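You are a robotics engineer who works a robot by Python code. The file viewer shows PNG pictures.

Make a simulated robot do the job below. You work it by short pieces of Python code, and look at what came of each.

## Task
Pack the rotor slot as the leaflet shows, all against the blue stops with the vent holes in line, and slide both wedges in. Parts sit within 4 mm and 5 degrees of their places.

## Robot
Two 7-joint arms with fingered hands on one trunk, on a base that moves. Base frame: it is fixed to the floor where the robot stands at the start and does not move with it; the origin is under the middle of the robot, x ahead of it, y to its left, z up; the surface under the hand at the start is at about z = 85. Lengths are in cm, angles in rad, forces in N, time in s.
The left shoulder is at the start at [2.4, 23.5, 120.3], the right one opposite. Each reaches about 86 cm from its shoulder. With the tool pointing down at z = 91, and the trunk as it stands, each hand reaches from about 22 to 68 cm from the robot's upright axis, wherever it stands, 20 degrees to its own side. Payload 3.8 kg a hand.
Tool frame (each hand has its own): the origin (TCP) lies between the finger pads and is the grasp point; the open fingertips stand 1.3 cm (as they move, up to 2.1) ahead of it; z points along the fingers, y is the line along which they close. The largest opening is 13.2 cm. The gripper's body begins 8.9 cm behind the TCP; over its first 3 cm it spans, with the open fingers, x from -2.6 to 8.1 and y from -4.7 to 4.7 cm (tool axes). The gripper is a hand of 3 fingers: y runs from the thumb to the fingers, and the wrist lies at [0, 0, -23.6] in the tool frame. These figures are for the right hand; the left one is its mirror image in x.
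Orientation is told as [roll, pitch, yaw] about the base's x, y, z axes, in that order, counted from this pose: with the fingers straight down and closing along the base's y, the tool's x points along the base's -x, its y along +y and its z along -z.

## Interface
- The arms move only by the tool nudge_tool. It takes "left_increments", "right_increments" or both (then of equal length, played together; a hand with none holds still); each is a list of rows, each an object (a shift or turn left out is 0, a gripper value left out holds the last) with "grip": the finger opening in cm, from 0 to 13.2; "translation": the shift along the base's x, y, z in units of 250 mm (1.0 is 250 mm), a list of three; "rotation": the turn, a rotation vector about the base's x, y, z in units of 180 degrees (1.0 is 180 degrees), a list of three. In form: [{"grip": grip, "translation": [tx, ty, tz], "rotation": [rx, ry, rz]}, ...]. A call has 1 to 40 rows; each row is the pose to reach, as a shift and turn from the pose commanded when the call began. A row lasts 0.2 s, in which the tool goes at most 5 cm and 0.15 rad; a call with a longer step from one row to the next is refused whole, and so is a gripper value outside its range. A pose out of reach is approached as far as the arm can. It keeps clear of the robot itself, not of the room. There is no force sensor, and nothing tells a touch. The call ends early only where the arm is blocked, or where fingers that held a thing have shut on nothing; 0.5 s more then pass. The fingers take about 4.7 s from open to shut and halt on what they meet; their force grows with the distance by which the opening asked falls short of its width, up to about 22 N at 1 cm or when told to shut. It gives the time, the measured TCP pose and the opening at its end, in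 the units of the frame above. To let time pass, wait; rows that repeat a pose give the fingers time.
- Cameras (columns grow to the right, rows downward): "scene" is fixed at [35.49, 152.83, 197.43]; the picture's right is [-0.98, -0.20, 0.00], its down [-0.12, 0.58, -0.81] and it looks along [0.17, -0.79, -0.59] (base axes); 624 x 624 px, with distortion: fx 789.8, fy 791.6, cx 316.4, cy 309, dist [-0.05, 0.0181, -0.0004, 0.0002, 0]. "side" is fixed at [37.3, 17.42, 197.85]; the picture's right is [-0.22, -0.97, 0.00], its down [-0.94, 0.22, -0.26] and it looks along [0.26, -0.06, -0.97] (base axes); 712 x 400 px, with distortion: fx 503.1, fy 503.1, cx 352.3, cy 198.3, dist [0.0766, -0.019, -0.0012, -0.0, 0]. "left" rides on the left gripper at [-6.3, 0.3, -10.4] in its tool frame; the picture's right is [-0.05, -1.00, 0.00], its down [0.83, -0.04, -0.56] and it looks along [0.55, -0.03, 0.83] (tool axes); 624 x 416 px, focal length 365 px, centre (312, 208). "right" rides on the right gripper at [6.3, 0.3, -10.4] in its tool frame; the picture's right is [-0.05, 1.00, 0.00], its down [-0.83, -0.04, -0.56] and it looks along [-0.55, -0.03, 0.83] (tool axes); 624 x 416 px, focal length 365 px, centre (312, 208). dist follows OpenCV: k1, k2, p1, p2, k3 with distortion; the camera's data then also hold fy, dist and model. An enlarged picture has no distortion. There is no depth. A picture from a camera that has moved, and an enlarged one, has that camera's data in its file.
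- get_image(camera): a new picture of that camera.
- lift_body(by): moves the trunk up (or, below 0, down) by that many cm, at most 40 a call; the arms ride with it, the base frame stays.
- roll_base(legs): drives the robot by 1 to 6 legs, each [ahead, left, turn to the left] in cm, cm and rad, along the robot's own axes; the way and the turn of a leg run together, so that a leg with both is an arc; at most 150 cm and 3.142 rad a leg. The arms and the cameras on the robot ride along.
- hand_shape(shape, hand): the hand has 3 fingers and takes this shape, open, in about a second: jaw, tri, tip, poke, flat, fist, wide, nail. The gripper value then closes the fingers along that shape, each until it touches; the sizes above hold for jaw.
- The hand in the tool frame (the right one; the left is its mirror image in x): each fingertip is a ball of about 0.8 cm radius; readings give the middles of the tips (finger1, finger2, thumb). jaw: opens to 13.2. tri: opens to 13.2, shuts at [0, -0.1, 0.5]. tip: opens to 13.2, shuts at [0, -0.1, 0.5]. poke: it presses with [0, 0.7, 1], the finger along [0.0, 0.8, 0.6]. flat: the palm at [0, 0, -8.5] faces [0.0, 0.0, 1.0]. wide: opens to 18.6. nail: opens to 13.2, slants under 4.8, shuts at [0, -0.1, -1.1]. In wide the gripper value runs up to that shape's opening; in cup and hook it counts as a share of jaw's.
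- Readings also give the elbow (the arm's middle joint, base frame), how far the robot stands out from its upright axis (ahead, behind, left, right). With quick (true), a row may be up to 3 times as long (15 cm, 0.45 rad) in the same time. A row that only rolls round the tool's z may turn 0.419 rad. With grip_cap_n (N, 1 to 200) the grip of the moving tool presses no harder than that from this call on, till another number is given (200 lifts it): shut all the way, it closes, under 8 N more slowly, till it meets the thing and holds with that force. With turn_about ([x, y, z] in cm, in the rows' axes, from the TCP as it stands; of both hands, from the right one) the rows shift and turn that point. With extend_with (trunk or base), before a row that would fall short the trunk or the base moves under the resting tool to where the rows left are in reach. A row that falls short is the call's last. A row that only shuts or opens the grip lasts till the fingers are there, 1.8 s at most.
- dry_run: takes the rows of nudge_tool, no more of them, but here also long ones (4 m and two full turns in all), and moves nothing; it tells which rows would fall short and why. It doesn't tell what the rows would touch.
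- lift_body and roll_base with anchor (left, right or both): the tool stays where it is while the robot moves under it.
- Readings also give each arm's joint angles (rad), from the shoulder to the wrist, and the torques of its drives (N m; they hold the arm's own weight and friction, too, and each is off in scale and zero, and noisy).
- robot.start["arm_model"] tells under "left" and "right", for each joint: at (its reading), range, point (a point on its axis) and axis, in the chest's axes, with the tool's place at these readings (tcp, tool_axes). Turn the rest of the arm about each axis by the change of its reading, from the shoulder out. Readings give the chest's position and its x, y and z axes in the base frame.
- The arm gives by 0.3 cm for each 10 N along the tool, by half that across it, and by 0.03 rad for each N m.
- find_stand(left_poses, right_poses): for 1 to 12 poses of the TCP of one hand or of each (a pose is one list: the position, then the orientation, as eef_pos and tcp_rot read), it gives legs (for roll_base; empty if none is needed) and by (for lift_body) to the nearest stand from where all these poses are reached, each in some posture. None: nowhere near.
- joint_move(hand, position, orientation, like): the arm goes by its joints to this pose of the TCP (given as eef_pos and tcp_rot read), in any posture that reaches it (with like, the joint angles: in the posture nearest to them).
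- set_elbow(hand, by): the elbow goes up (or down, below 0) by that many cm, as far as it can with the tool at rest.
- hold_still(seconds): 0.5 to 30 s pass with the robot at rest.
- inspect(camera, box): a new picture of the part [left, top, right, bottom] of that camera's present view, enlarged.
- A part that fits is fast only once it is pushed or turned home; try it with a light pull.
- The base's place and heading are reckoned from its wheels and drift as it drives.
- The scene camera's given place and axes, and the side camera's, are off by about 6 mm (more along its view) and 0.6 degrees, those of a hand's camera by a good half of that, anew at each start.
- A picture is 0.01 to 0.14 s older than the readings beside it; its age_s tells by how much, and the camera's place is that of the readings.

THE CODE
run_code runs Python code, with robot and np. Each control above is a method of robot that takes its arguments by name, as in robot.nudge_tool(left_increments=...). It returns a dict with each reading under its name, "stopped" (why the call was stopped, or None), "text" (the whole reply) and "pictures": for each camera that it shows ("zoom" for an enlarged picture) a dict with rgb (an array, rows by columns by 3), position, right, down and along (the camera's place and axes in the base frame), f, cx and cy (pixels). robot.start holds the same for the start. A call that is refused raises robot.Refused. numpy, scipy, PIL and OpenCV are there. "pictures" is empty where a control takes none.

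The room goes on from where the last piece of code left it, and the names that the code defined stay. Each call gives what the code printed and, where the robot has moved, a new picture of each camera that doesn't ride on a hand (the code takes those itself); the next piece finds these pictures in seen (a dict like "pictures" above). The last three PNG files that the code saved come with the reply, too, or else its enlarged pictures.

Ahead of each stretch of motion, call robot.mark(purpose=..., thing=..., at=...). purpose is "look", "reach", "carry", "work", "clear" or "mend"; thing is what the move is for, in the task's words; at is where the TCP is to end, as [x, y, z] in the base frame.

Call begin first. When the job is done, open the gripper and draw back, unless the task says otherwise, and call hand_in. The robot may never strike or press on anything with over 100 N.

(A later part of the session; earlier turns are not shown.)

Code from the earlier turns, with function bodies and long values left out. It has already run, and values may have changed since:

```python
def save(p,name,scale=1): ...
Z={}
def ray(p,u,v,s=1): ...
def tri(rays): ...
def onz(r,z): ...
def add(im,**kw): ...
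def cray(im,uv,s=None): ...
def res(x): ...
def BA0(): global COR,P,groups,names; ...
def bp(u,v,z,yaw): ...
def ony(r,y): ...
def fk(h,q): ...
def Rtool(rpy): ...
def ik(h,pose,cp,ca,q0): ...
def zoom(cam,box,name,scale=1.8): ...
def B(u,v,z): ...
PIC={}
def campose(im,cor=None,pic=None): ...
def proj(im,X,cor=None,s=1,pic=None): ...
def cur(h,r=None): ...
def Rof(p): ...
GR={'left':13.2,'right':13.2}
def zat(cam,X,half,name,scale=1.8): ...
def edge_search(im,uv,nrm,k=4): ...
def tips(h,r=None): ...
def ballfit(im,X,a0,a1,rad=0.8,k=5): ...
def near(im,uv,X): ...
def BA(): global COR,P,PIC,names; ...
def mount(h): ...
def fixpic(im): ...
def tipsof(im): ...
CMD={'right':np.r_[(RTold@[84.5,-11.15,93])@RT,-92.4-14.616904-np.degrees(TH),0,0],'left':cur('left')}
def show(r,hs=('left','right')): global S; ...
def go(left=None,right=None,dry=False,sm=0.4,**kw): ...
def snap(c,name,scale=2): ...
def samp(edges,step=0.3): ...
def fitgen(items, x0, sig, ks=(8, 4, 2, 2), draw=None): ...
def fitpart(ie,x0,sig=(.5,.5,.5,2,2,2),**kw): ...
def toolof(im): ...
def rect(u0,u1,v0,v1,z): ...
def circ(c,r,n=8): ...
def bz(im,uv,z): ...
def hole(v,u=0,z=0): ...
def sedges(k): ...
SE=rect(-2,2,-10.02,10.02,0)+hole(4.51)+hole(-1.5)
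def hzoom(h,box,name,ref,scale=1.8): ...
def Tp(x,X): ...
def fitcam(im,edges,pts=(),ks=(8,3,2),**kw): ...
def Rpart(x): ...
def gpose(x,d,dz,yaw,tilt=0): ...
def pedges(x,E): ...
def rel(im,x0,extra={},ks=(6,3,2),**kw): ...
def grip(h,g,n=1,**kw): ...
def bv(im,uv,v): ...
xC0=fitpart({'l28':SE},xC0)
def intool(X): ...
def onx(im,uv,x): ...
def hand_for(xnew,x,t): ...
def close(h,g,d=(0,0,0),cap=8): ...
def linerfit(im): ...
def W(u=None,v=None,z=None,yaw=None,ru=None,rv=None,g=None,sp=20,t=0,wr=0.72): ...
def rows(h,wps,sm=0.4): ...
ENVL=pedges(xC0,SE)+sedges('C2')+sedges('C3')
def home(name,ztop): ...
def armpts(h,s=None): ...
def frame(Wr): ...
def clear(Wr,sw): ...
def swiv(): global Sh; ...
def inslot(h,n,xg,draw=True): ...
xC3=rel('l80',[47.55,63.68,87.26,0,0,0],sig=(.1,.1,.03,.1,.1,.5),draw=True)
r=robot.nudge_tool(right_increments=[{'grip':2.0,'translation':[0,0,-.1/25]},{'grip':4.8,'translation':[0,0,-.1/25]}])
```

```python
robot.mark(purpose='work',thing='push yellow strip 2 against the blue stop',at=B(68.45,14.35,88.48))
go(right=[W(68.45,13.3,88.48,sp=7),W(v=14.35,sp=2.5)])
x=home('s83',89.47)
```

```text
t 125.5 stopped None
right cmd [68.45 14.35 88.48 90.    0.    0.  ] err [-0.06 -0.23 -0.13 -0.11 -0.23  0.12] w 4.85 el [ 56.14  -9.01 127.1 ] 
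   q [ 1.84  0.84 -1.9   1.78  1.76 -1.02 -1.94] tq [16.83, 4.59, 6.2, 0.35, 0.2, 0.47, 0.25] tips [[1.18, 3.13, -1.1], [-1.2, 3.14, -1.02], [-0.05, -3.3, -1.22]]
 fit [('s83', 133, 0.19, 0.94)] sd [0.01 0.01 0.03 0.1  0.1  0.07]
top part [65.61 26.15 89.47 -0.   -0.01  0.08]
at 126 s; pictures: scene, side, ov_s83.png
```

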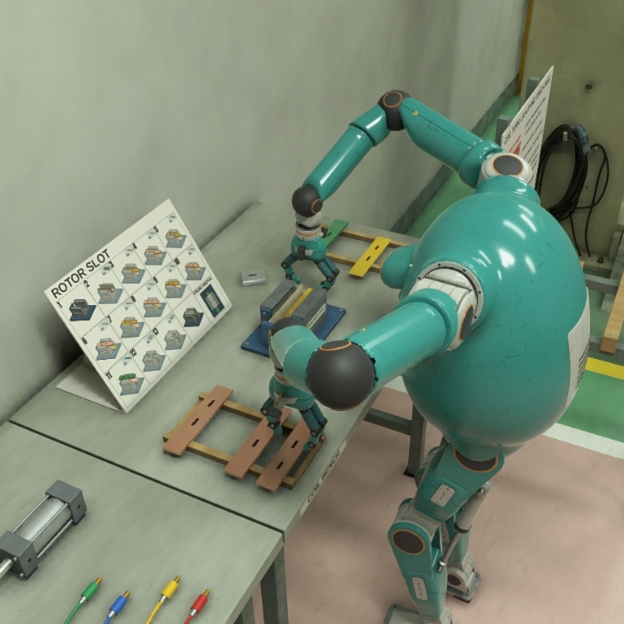

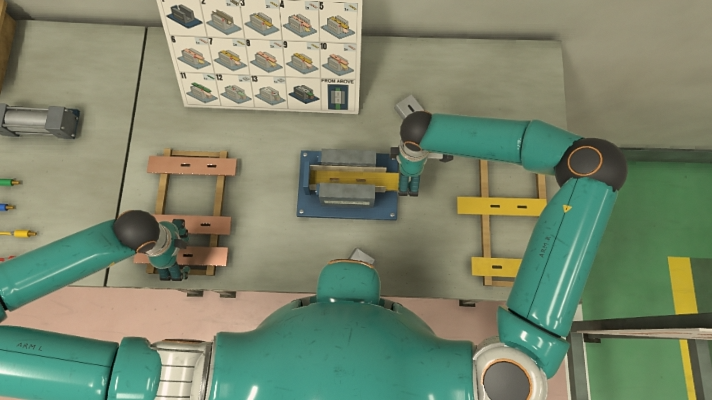

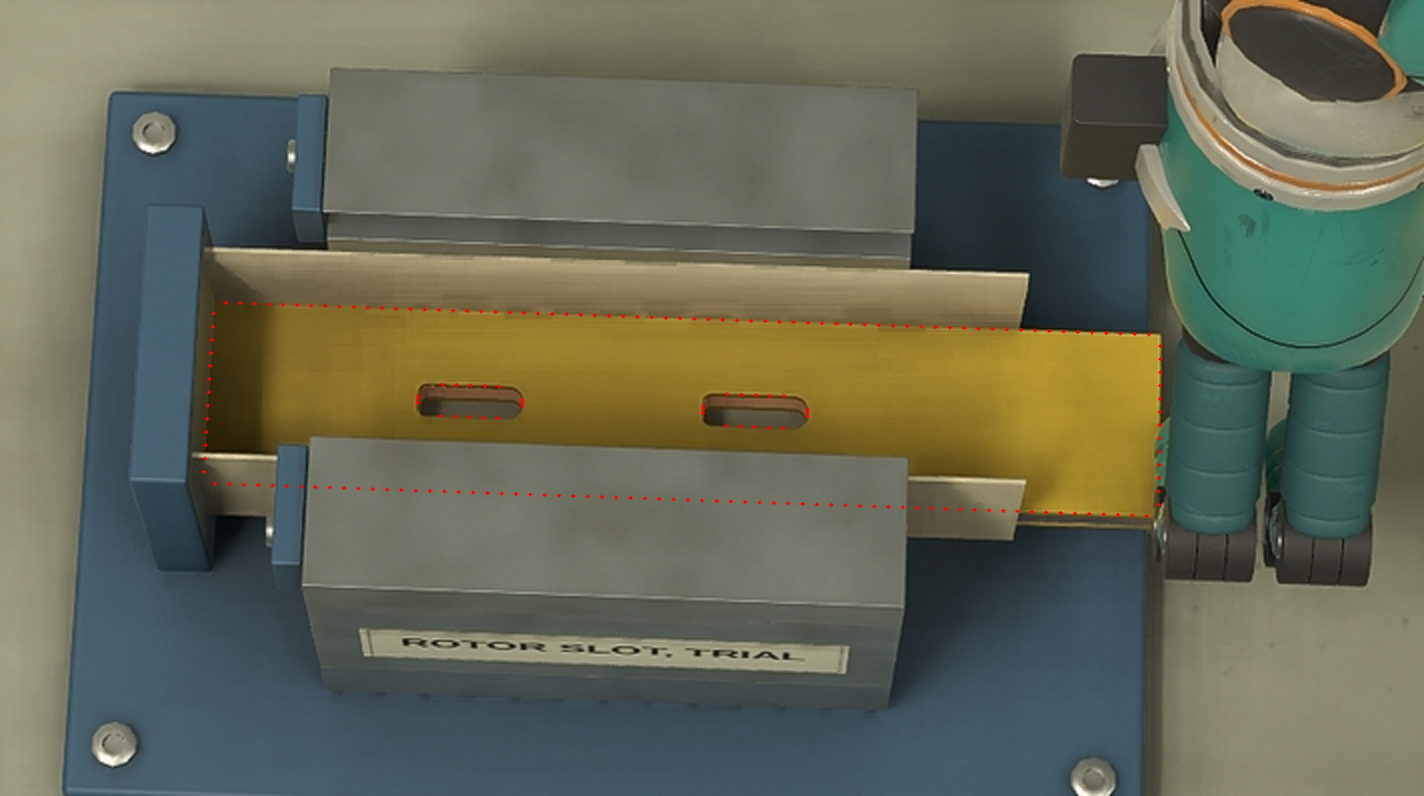

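```python
robot.mark(purpose='reach',thing='copper bar 2',at=B(47.56,62.62,87.28))
go(left=[W(47.56,62.62,87.28,90.08,sp=4)],right=[W(67.5,4.2,88.7,90,20,0,sp=12)])
snap('left','l84',0);tl=fitcam('l84',ENVL,ks=(8,3,2));x=rel('l84',xC3,sig=(.05,.05,.02,.1,.1,.2))
close('left',2.0,cap=200)
snap('left','l85',0);tl=fitcam('l85',ENVL,ks=(8,3,2));x=rel('l85',xC3,sig=(.1,.1,.03,.2,.2,.5),draw=True)
```

```text
t 127.4 stopped None
left cmd [47.56 62.62 87.28 90.08  0.    0.  ] err [-0.05 -0.14  0.01 -0.25 -0.06  0.06] w 5.12 el [ 29.32  82.24 123.09] 
   q [ 0.15  1.77 -0.41  2.46 -1.76  1.17  0.93] tq [4.46, 10.83, 4.08, 2.32, 0.01, -0.07, 0.07] tips [[-1.16, 3.35, 0.46], [1.27, 3.38, 0.46], [-0.04, -3.48, 0.43]]
right cmd [67.5  4.2 88.7 90.  20.   0. ] err [ 0.08 -0.1  -0.11  0.09 -0.23 -0.08] w 4.85 el [ 47.85 -21.61 124.88] 
   q [ 1.62  1.3  -1.8   1.86  1.96 -0.83 -2.48] tq [13.72, 5.17, 5.54, 0.23, 0.2, 0.14, 0.22] tips [[1.18, 3.13, -1.1], [-1.2, 3.14, -1.02], [-0.05, -3.3, -1.22]]
 fit [('l84', 214, 0.17, 0.92)] sd [0.02 0.03 0.02 0.1  0.1  0.05]
l84 pic [ 0.02  0.03 -0.15  0.04  0.09  0.08] tool [47.48 62.56 87.15 89.96  0.06  0.14] -cmd [-0.08 -0.06 -0.13 -0.12  0.06  0.14]
 fit [('l84', 131, 0.09, 0.99)] sd [0.   0.01 0.01 0.08 0.1  0.05]
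part [47.55 63.65 87.24  0.02 -0.   -0.04] balls in part frame [-3.42  0.08 -0.58] [-3.45 -2.35 -0.56] [ 3.41 -1.05 -0.5 ] rel rot [89.99  0.05  0.15]
t 128.6 stopped None
left cmd [47.56 62.62 87.28 90.08  0.    0.  ] err [-0.02 -0.28 -0.11 -0.25 -0.06  0.06] w 3.53 el [ 29.11  82.5  122.91] 
   q [ 0.15  1.76 -0.41  2.46 -1.77  1.17  0.93] tq [3.99, 10.82, 4.25, 2.11, 0.07, 0.19, 0.02] tips [[-1.19, 2.6, 0.49], [1.17, 2.63, 0.43], [-0.01, -2.45, 0.37]]
 fit [('l85', 190, 0.55, 0.59)] sd [0.03 0.03 0.02 0.12 0.14 0.06]
l85 pic [ 0.06  0.1  -0.24 -0.28  0.22  0.57] tool [47.62 62.43 86.95 90.39 -0.37  0.25] -cmd [ 0.06 -0.19 -0.33  0.31 -0.37  0.25]
 fit [('l85', 128, 0.33, 0.83)] sd [0.01 0.02 0.02 0.12 0.19 0.07]
part [47.53 63.6  87.19 -0.06 -0.01 -0.  ] balls in part frame [-2.52  0.   -0.73] [-2.53 -2.36 -0.69] [ 2.54 -1.14 -0.65] rel rot [90.39 -0.31  0.26]
at 129 s; pictures: scene, side, ov_l85.png
```

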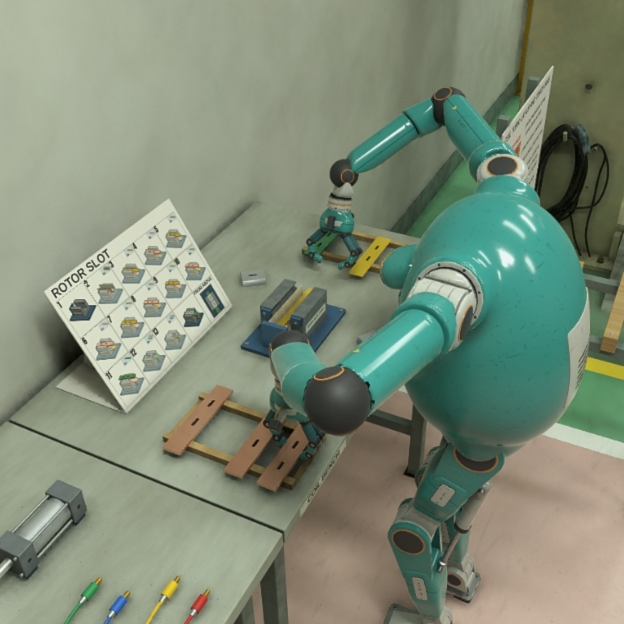

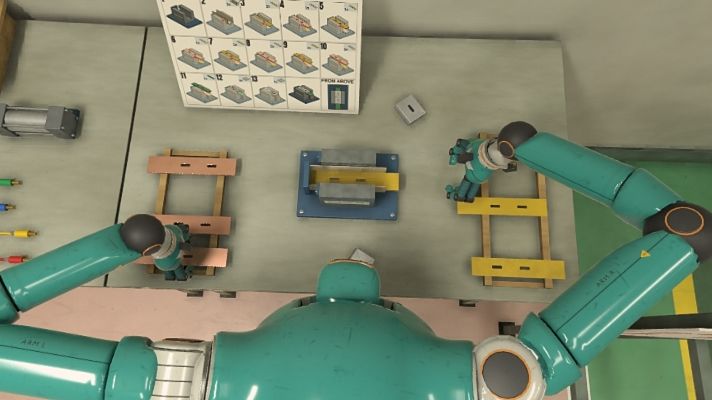

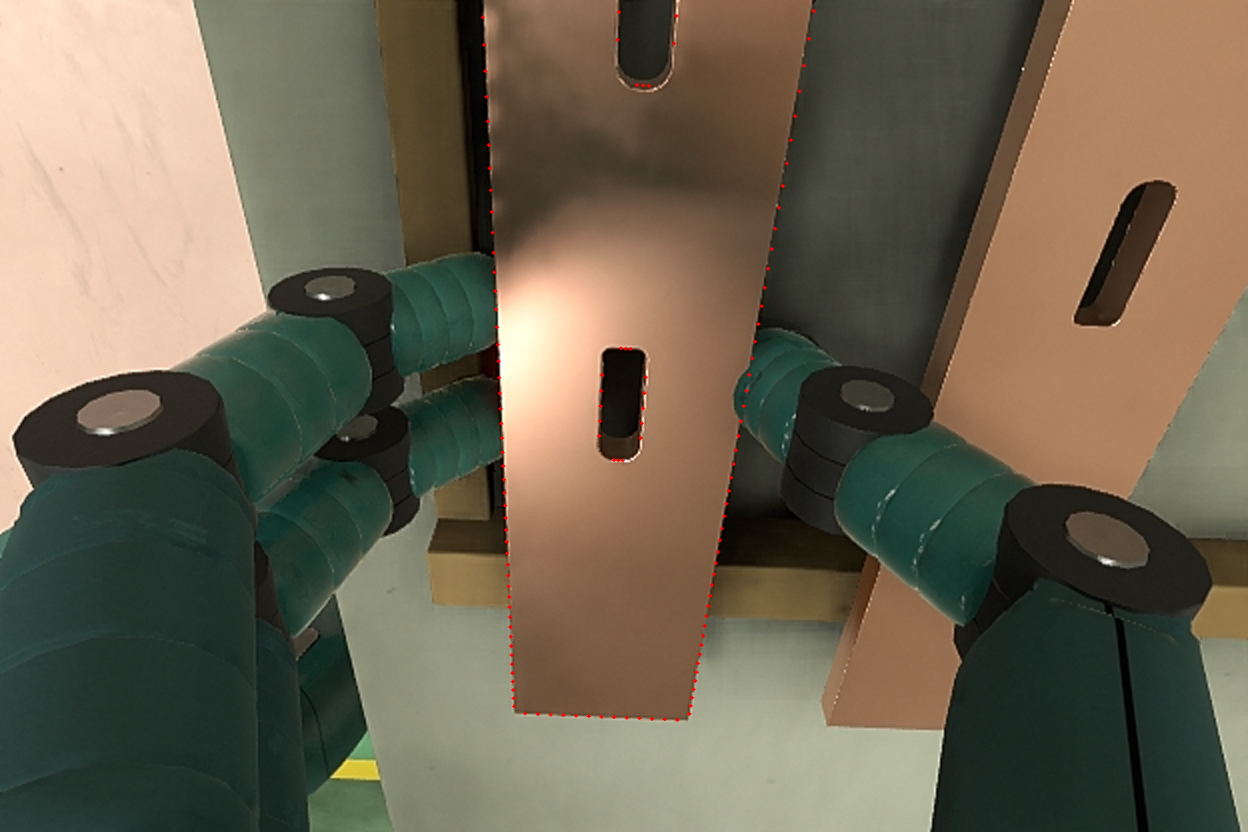

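```python
xC2=np.array([54.55,63.65,87.25,0,0,180.])
xC2=fitpart({'l84':SE,'l80':SE},xC2,sig=(.1,.1,.03,.1,.1,.5),ks=(6,3,2));print(xC2)
ENVL=pedges(np.array(xC0),SE)+pedges(xC2,SE)
tl=fitcam('l85',ENVL,ks=(6,3,2));x85=rel('l85',xC3,sig=(.2,.2,.2,1,2,1))
robot.mark(purpose='carry',thing='copper bar 2',at=B(65.6,17.1,90.3))
go(left=[W(z=89.0,sp=4)])
snap('left','l86',0);tl=fitcam('l86',ENVL,ks=(8,3,2));zat('side',(47,63,88),70,'s86',0)
x86=rel('l86',x85+[0,0,1.6,0,0,0],extra={'s86':SE},ks=(12,6,3,2),draw=True)
```

```text
fit [('l84', 82, 0.16, 0.89), ('l80', 103, 0.14, 0.92)] sd [0.01 0.01 0.02 0.08 0.09 0.08]
[ 54.55  63.65  87.26   0.01   0.02 180.02]
 fit [('l85', 80, 0.14, 0.95)] sd [0.04 0.04 0.07 0.19 0.2  0.12]
l85 pic [-0.02  0.16 -0.07  0.09  0.07  0.07] tool [47.49 62.54 87.08 89.9   0.03  0.2 ] -cmd [-0.07 -0.08 -0.2  -0.18  0.03  0.2 ]
 fit [('l85', 128, 0.13, 0.99)] sd [0.01 0.02 0.02 0.13 0.69 0.05]
part [47.4  63.65 87.22 -0.06 -0.19 -0.43] balls in part frame [-2.52  0.06 -0.63] [-2.53 -2.3  -0.6 ] [ 2.54 -1.09 -0.56] rel rot [90.32  0.09  0.4 ]
t 129.9 stopped None
left cmd [47.56 62.62 89.   90.08  0.    0.  ] err [ 0.08 -0.37  0.06 -0.25 -0.11 -0.06] w 3.53 el [ 29.16  81.87 125.41] 
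   q [ 0.15  1.85 -0.38  2.48 -1.69  1.13  0.92] tq [4.99, 11.69, 4.51, 1.66, -0.03, 0.02, 0.01] tips [[-1.19, 2.6, 0.49], [1.17, 2.63, 0.43], [-0.01, -2.45, 0.37]]
 fit [('l86', 98, 0.15, 0.94)] sd [0.04 0.04 0.07 0.18 0.21 0.12]
l86 pic [-0.06  0.15 -0.05  0.11  0.11  0.1 ] tool [47.51 62.47 88.97 89.97 -0.03  0.11] -cmd [-0.05 -0.15 -0.03 -0.11 -0.03  0.11]
 fit [('l86', 127, 0.22, 0.89), ('s86', 117, 0.3, 0.84)] sd [0.01 0.01 0.02 0.14 0.66 0.05]
part [47.4  63.66 89.02 -3.47 -1.64 -0.25] balls in part frame [-2.5   0.02 -0.47] [-2.53 -2.34 -0.58] [ 2.55 -1.14 -0.6 ] rel rot [90.23  3.43  1.75]
at 130 s; pictures: scene, side, ov_l86.png, ov_s86.png
```

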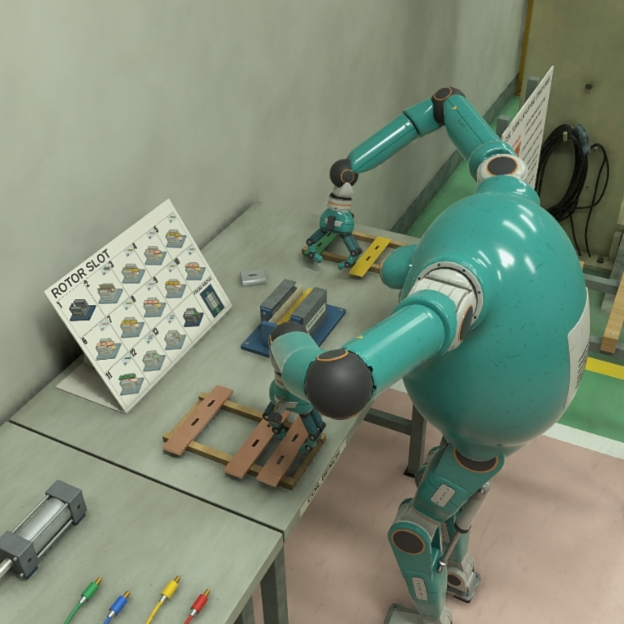

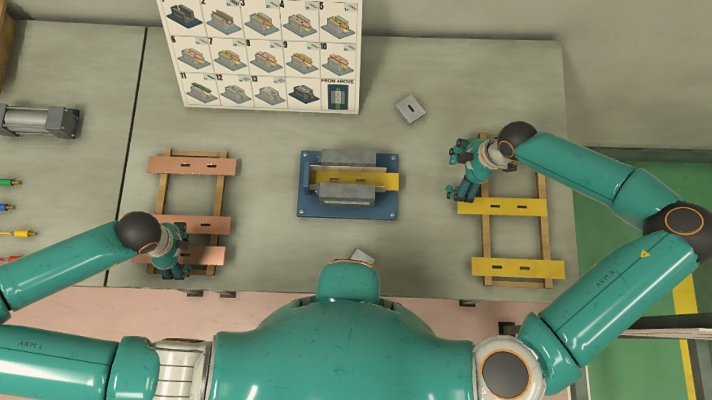

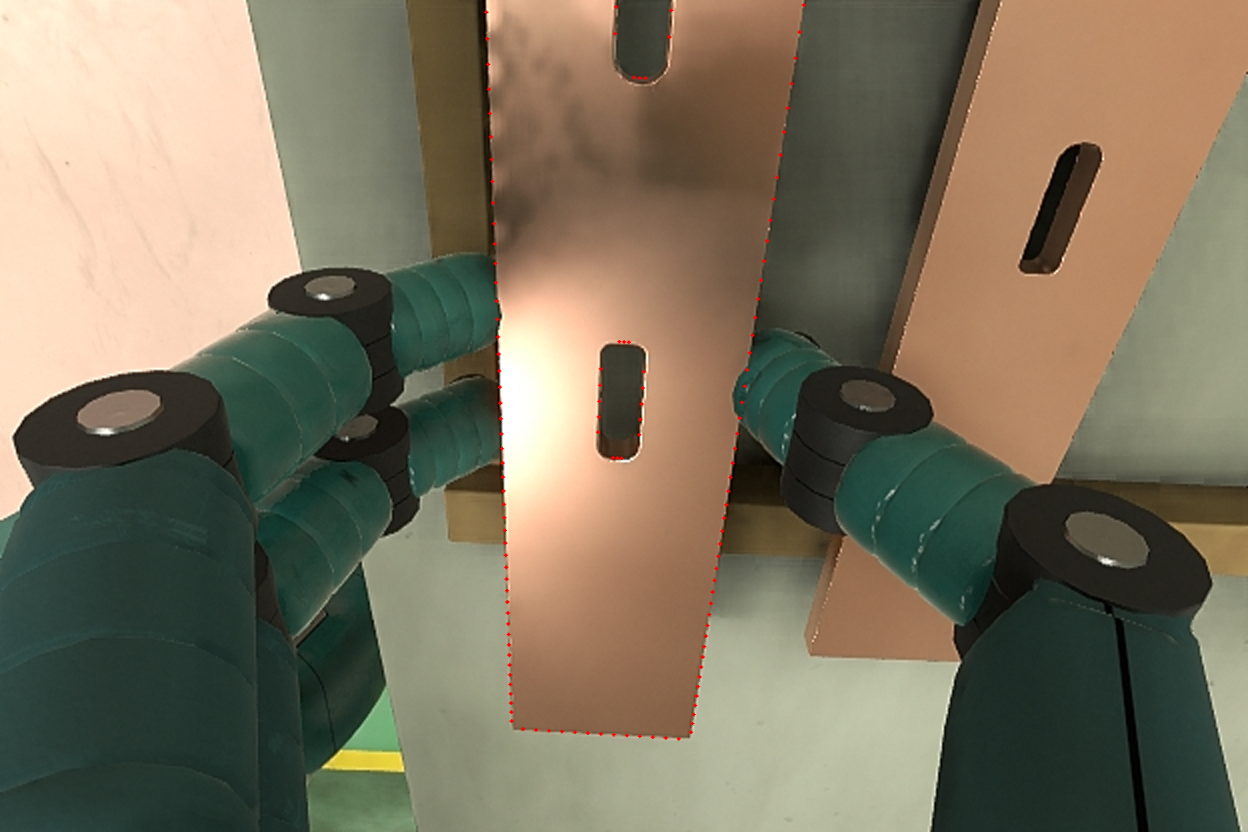

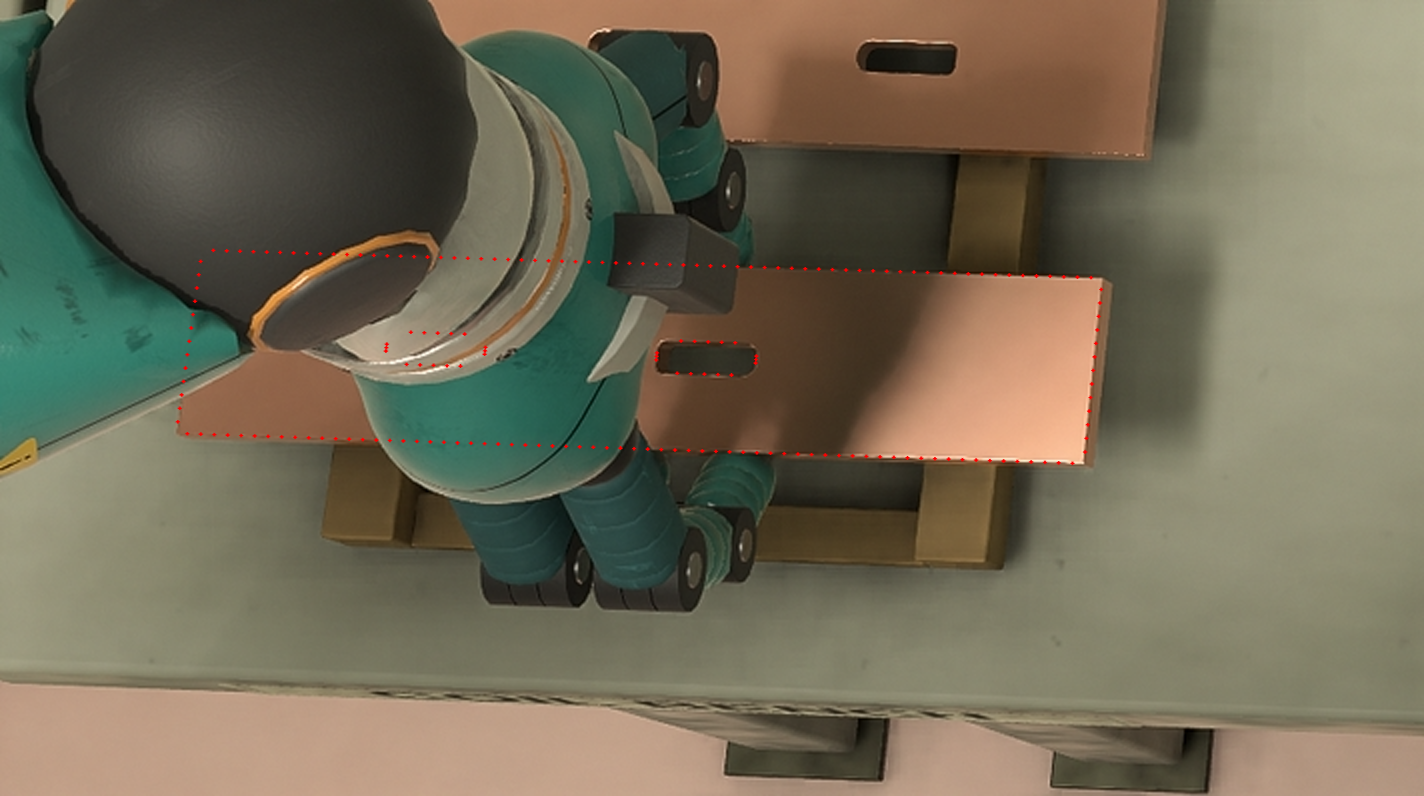

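```python
import time
time.sleep(1.5)
r=robot.get_image(camera='left');print(r['text'][:300])
snap('left','l87',0);PIC['l87']=PIC['l86'];zat('side',(47,63,88),70,'s87',0)
x87=rel('l87',x86,extra={'s87':SE},ks=(12,6,3,2))
```

```text
taken
 fit [('l87', 127, 0.23, 0.89), ('s87', 119, 0.31, 0.85)] sd [0.01 0.01 0.02 0.13 0.69 0.05]
part [47.4  63.66 89.02 -3.45 -1.92 -0.25] balls in part frame [-2.5   0.02 -0.46] [-2.53 -2.34 -0.57] [ 2.55 -1.14 -0.61] rel rot [90.23  3.42  2.03]
at 130 s; pictures: 271_zoom.png
```

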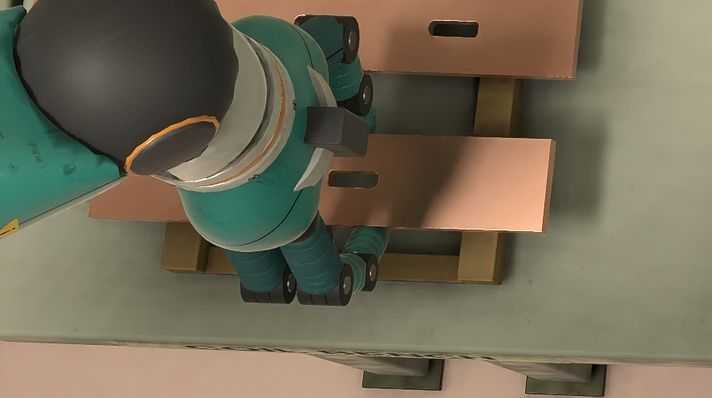

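```python
go(left=[W(z=89.8,ru=3.4,rv=1.0,t=0.6)])
snap('left','l88',0);tl=fitcam('l88',ENVL,ks=(8,3,2));zat('side',(47,63,88),70,'s88',0)
x88=rel('l88',np.r_[x87[:2],89.9,0,-.8,-.25],extra={'s88':SE},ks=(12,6,3,2))
```

```text
t 131.2 stopped None
left cmd [47.56 62.62 89.8  90.08  3.4   1.  ] err [ 0.01 -0.33 -0.02 -0.3  -0.36  0.08] w 3.53 el [ 29.62  82.26 123.36] 
   q [ 0.22  1.76 -0.38  2.49 -1.7   1.3   0.96] tq [5.19, 12.0, 4.84, 1.09, -0.15, 0.08, 0.07] tips [[-1.19, 2.6, 0.49], [1.17, 2.63, 0.43], [-0.01, -2.45, 0.37]]
 fit [('l88', 106, 0.16, 0.9)] sd [0.05 0.04 0.06 0.18 0.21 0.12]
l88 pic [ 0.    0.16 -0.14  0.12  0.12  0.14] tool [47.57 62.57 89.66 90.    3.21  1.23] -cmd [ 0.01 -0.05 -0.14 -0.08 -0.19  0.23]
 fit [('l88', 130, 0.22, 0.88), ('s88', 109, 0.37, 0.87)] sd [0.01 0.01 0.02 0.16 0.78 0.05]
part [47.46 63.73 89.78 -0.37 -1.73 -0.25] balls in part frame [-2.51  0.05 -0.41] [-2.53 -2.31 -0.53] [ 2.54 -1.11 -0.65] rel rot [90.25  3.57  2.98]
at 131 s; pictures: scene, side, 274_zoom.png
```

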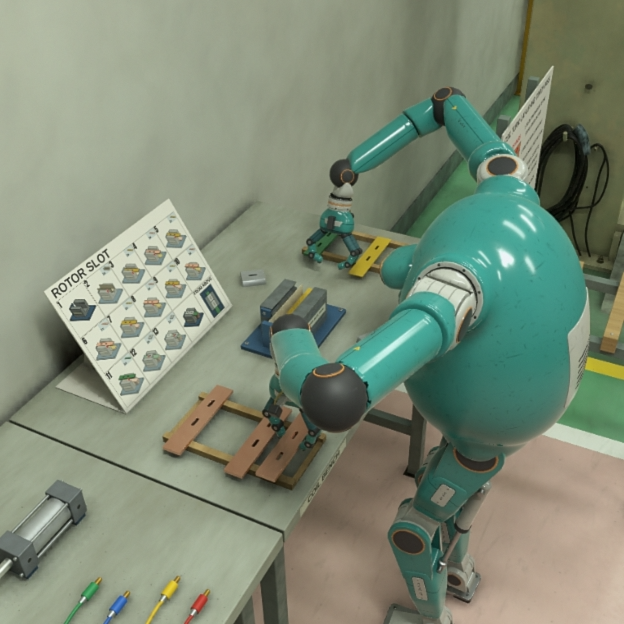

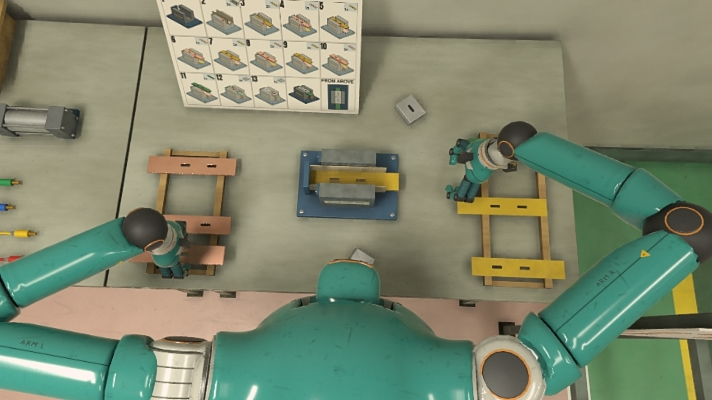

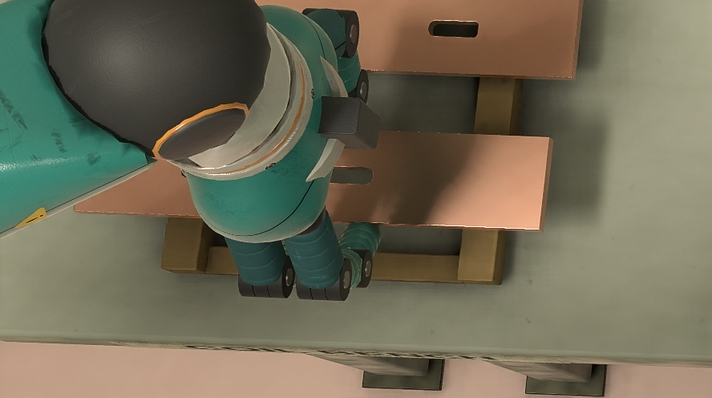

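```python
def edge_rows(n,cols=(262,270,330,338),r0=345,r1=385):
    a=Z[n]['rgb'].astype(float);d=a[...,0]-a[...,1];o=[]
    for c in cols:
        p=d[r0:r1,c-3:c+4].mean(1);g=-np.diff(p);k=g.argmax();w=np.clip(g[k-2:k+3],0,None);o.append(r0+k-2+.5+(w*np.arange(5)).sum()/w.sum())
    return np.round(o,2)
for n in('l85','l86','l87','l88'): print(n,edge_rows(n))
from PIL import Image
Image.fromarray(np.hstack([Z[n]['rgb'][:,220:420] for n in('l85','l86','l88')])).resize((1500,1040),Image.LANCZOS).save('cmp.png')
```

```text
l85 [356.15 356.43 359.21 359.37]
l86 [364.5  365.17 367.86 368.38]
l87 [364.49 365.13 367.89 368.33]
l88 [365.45 365.62 368.54 369.23]
at 131 s; pictures: cmp.png
```

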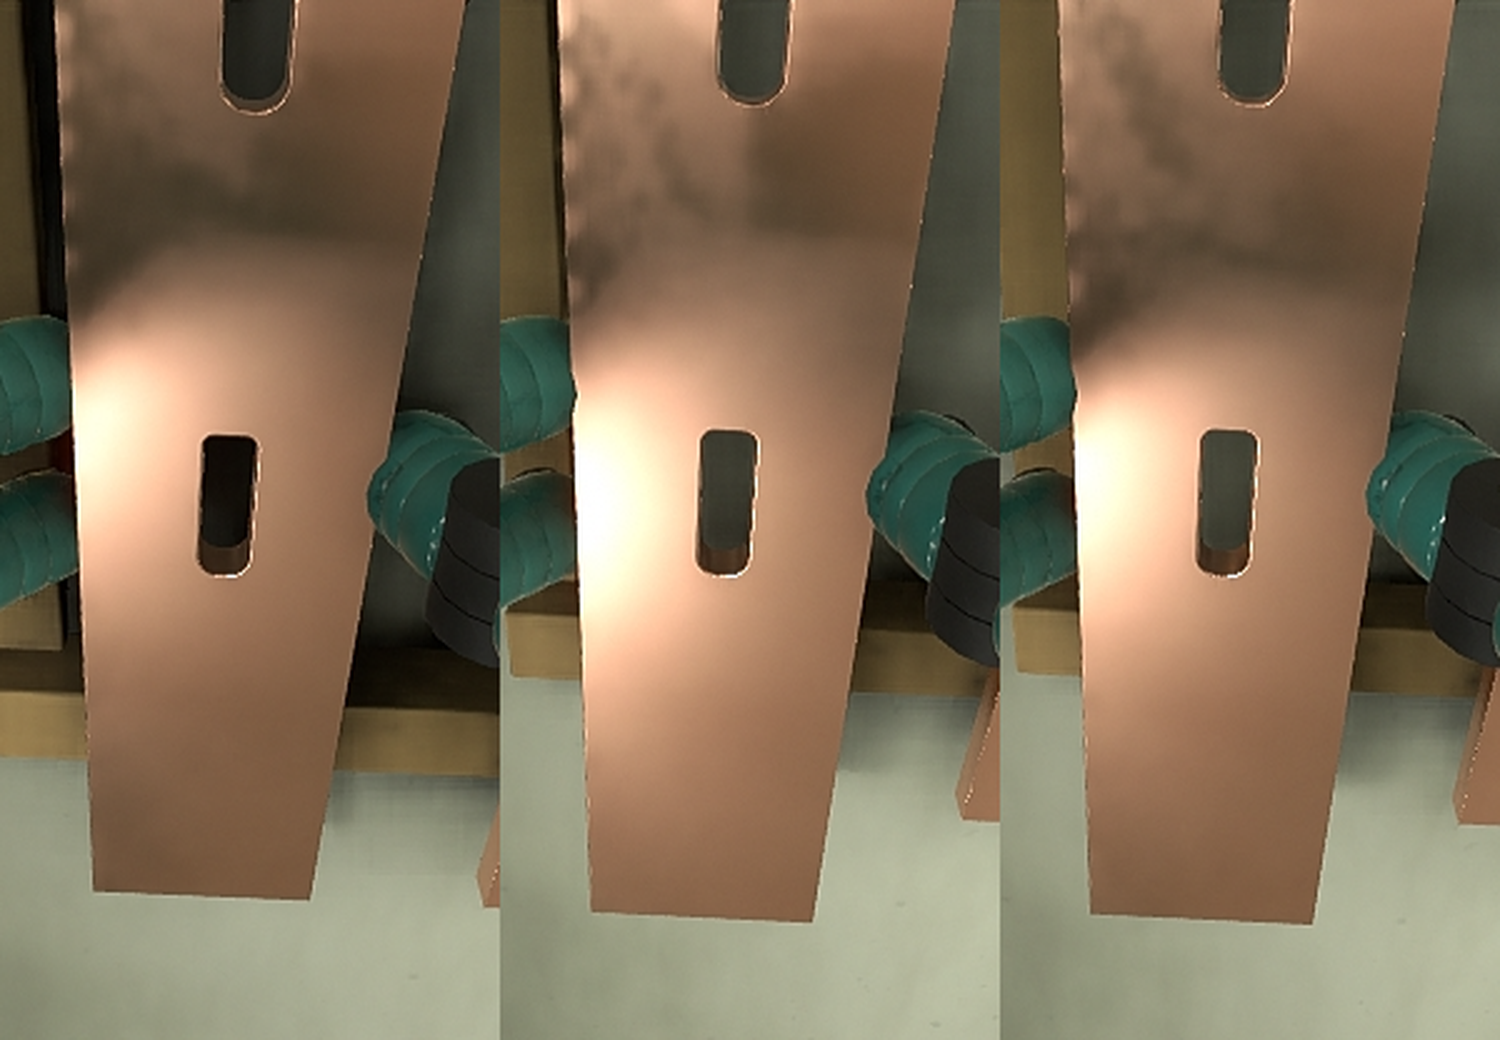

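```python
r=robot.hold_still(seconds=1.0);show(r,['left'])
snap('left','l89',0);print(edge_rows('l88'),edge_rows('l89'))
```

```text
t 132.2 stopped None
left cmd [47.56 62.62 89.8  90.08  3.4   1.  ] err [-0.07 -0.23  0.02 -0.3  -0.36  0.08] w 3.53 el [ 29.54  82.5  123.34] 
   q [ 0.22  1.77 -0.38  2.5  -1.7   1.29  0.97] tq [4.88, 11.65, 5.11, 1.91, -0.09, 0.1, 0.07] tips [[-1.19, 2.6, 0.49], [1.17, 2.63, 0.43], [-0.01, -2.45, 0.37]]
[365.45 365.62 368.54 369.23] [365.2  365.37 368.43 368.74]
at 132 s; pictures: scene, side
```

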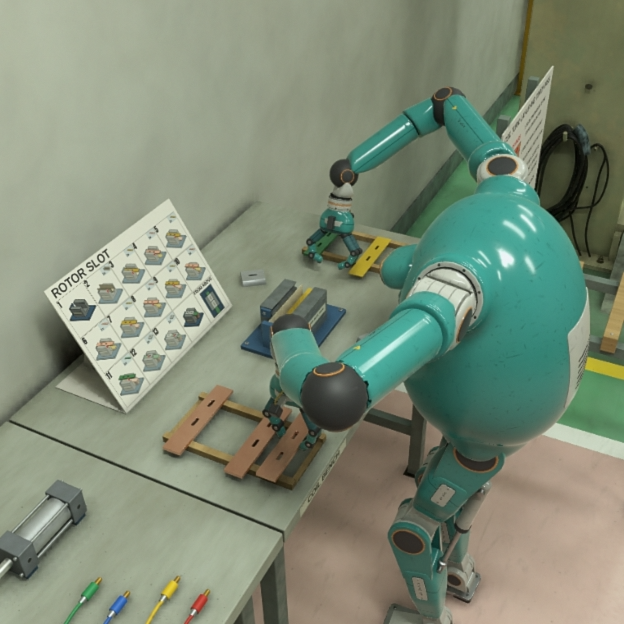

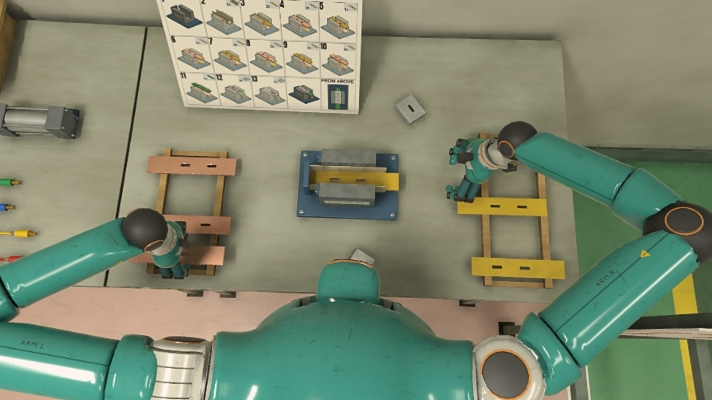

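```python
xx=x88.copy();xx[4]=-0.8
p=hand_for(np.array([65.59,18.2,95.7,0,0,0.05]),xx,tl)-np.array([0,-.08,-.12,-.08,-.15,.2]);print(p)
go(left=[W(49.5,60.5,94.0,sp=8),W(60,47,97.6,sp=16),W(p[0],23,97.2,*p[3:],sp=18),W(*p,sp=8)],sm=0.6)
t,x=inslot('left','90',[65.59,18.2,95.7,0,0,0.05]);print(linerfit('s90'),linerfit('s83'),edge_rows('l90'))
```

```text
[65.71 17.12 95.7  90.38  3.72  1.85]
t 137.0 stopped None
left cmd [65.71 17.12 95.7  90.38  3.72  1.85] err [ 0.01 -0.18  0.07 -0.46 -0.28 -0.31] w 3.47 el [ 58.78  44.43 117.93] 
   q [ 1.66  0.23 -1.21  1.33 -1.63  1.69  1.42] tq [17.12, 5.81, 6.48, 1.68, -0.05, 0.04, 0.12] tips [[-1.16, 2.46, 0.42], [1.17, 2.63, 0.43], [0.04, -2.59, 0.35]]
 fit [('l90', 190, 0.21, 0.78)] sd [0.04 0.02 0.03 0.07 0.11 0.04]
l90 pic [ 0.07  0.06 -0.02  0.12  0.25  0.14] tool [65.71 17.03 95.72 90.09  3.53  1.87] -cmd [ 0.   -0.09  0.03 -0.3  -0.18  0.02]
 fit [('l90', 127, 0.3, 0.83), ('s90', 158, 0.22, 0.87)] sd [0.   0.01 0.01 0.12 0.38 0.05]
part [65.64 18.2  95.88  0.13  0.95 -0.19] balls in part frame [-2.4   0.01 -0.54] [-2.56 -2.32 -0.65] [ 2.66 -1.17 -0.59] rel rot [90.28  3.39  0.94]
 fit [('s90', 25, 0.09, 0.8)] sd [0.03 0.3 ]
 fit [('s83', 54, 0.08, 1.0)] sd [0.01 0.08]
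[65.58  0.09] [65.59  0.22] [365.02 364.83 371.67 371.97]
at 137 s; pictures: scene, side, ov_l90.png, ov_s90.png
```

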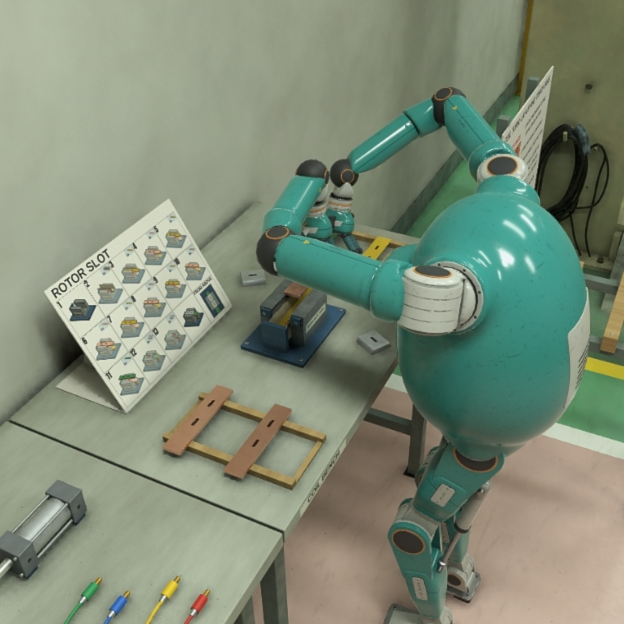

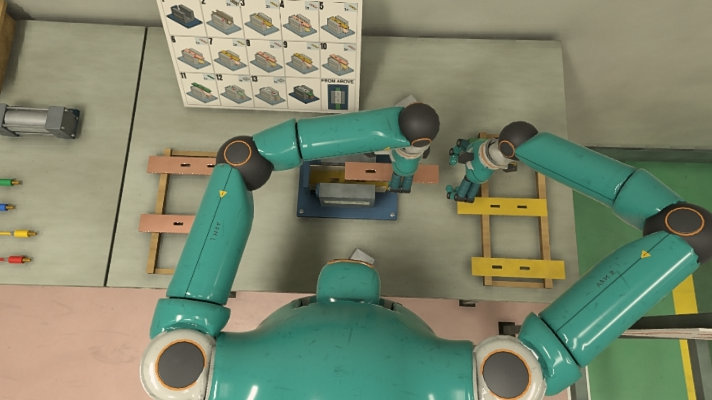

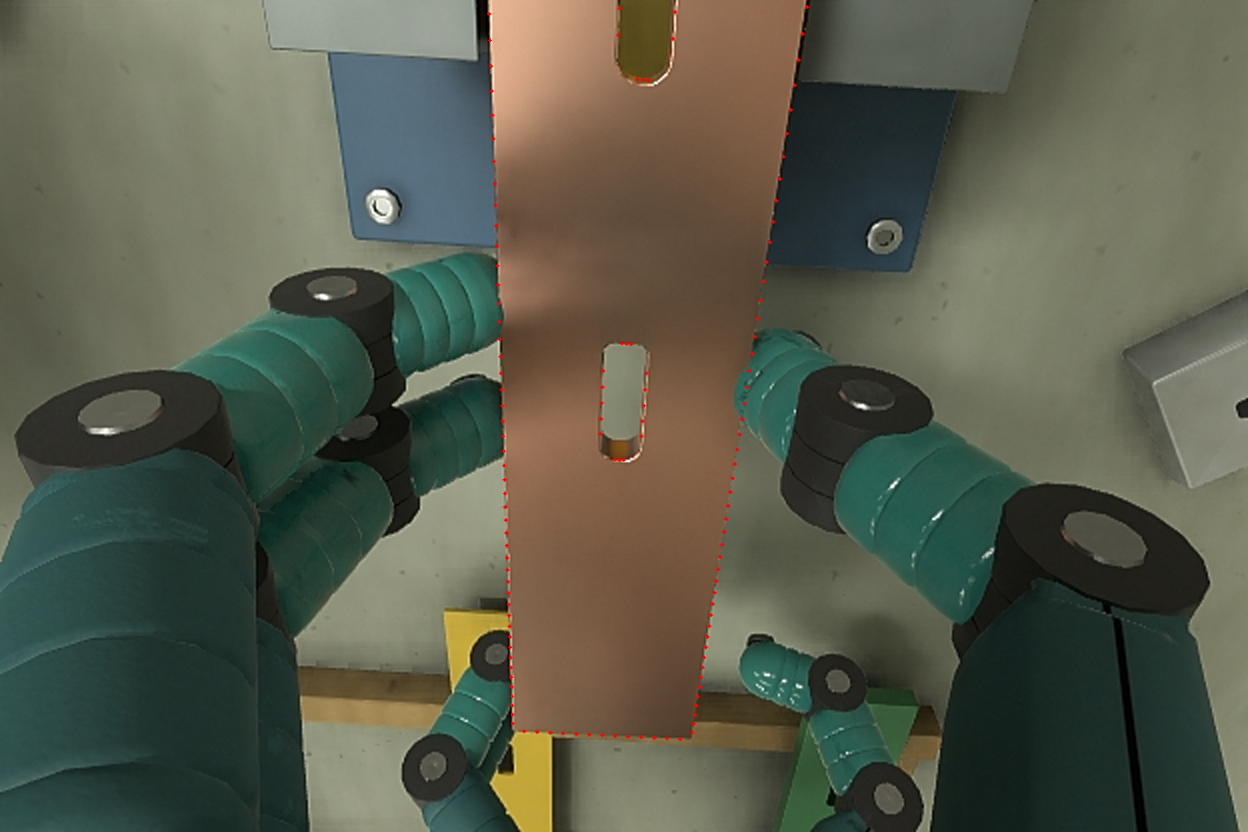

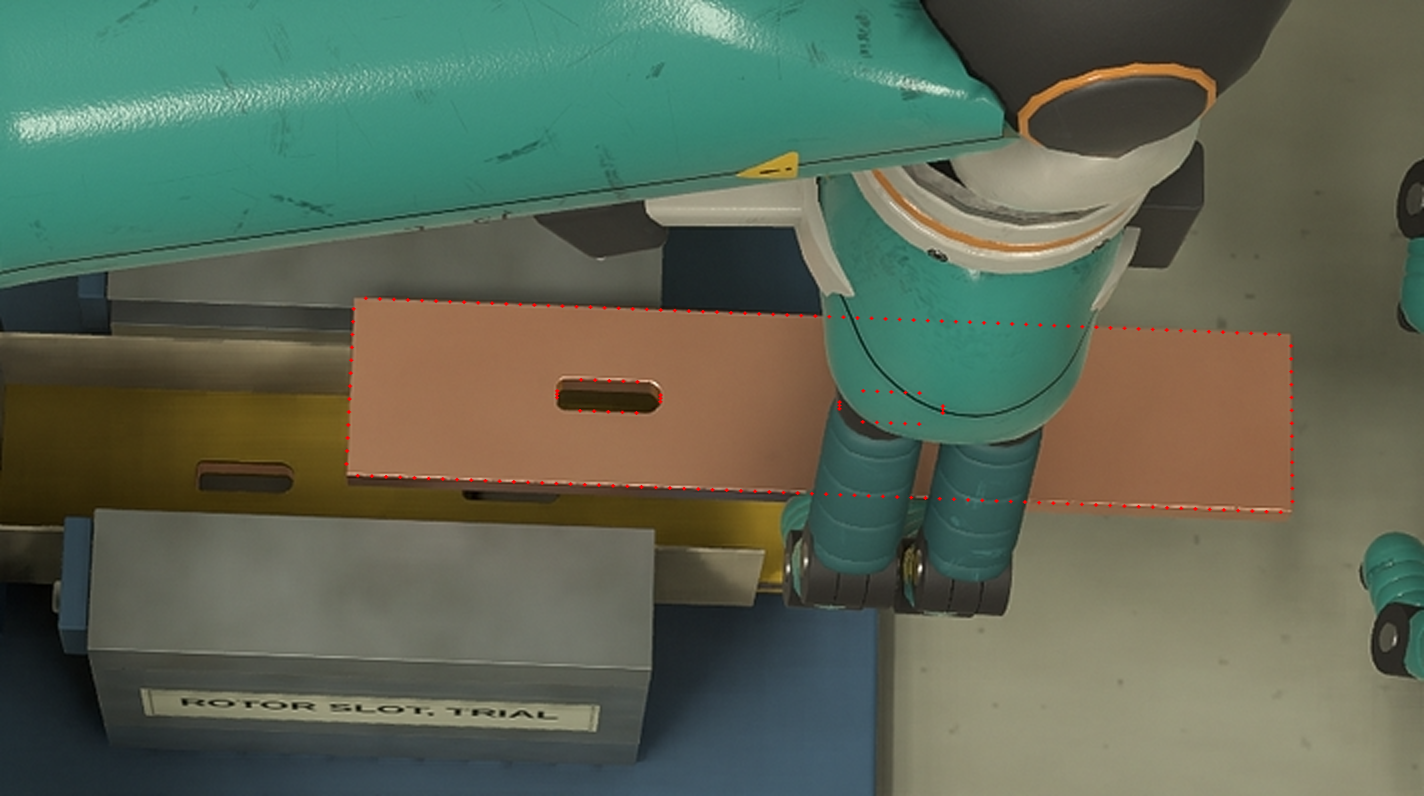

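```python
go(left=[W(65.68,17.12,94.3,90.72,3.45,1.1,sp=4),W(z=90.32,sp=4)])
t,x=inslot('left','91',[65.61,18.2,90.5,0,0,0.1]);print(edge_rows('l91'))
snap('right','r91',1.6)
```

```text
t 139.1 stopped None
left cmd [65.68 17.12 90.32 90.72  3.45  1.1 ] err [ 0.06 -0.22  0.08 -0.18  0.15  0.13] w 3.47 el [ 58.59  44.32 115.19] 
   q [ 1.58  0.21 -1.27  1.31 -1.7   1.61  1.42] tq [16.29, 4.0, 6.78, 1.69, -0.14, 0.07, 0.03] tips [[-1.12, 2.65, 0.55], [1.17, 2.63, 0.43], [0.04, -2.59, 0.35]]
 fit [('l91', 90, 0.23, 0.69)] sd [0.06 0.02 0.04 0.12 0.18 0.06]
l91 pic [ 0.01  0.09 -0.03  0.07  0.1   0.19] tool [65.75 17.02 90.38 90.7   3.63  1.36] -cmd [ 0.07 -0.1   0.06 -0.02  0.18  0.26]
 fit [('l91', 130, 0.3, 0.81), ('s91', 121, 0.17, 0.85)] sd [0.   0.01 0.02 0.12 0.52 0.05]
part [65.66 18.14 90.53  0.5   0.49  0.49] balls in part frame [-2.58  0.01 -0.54] [-2.56 -2.28 -0.63] [ 2.66 -1.14 -0.58] rel rot [90.19  3.14  0.85]
[365.36 365.56 368.27 368.25]
at 139 s; pictures: scene, side, ov_l91.png, ov_s91.png, r91.png
```

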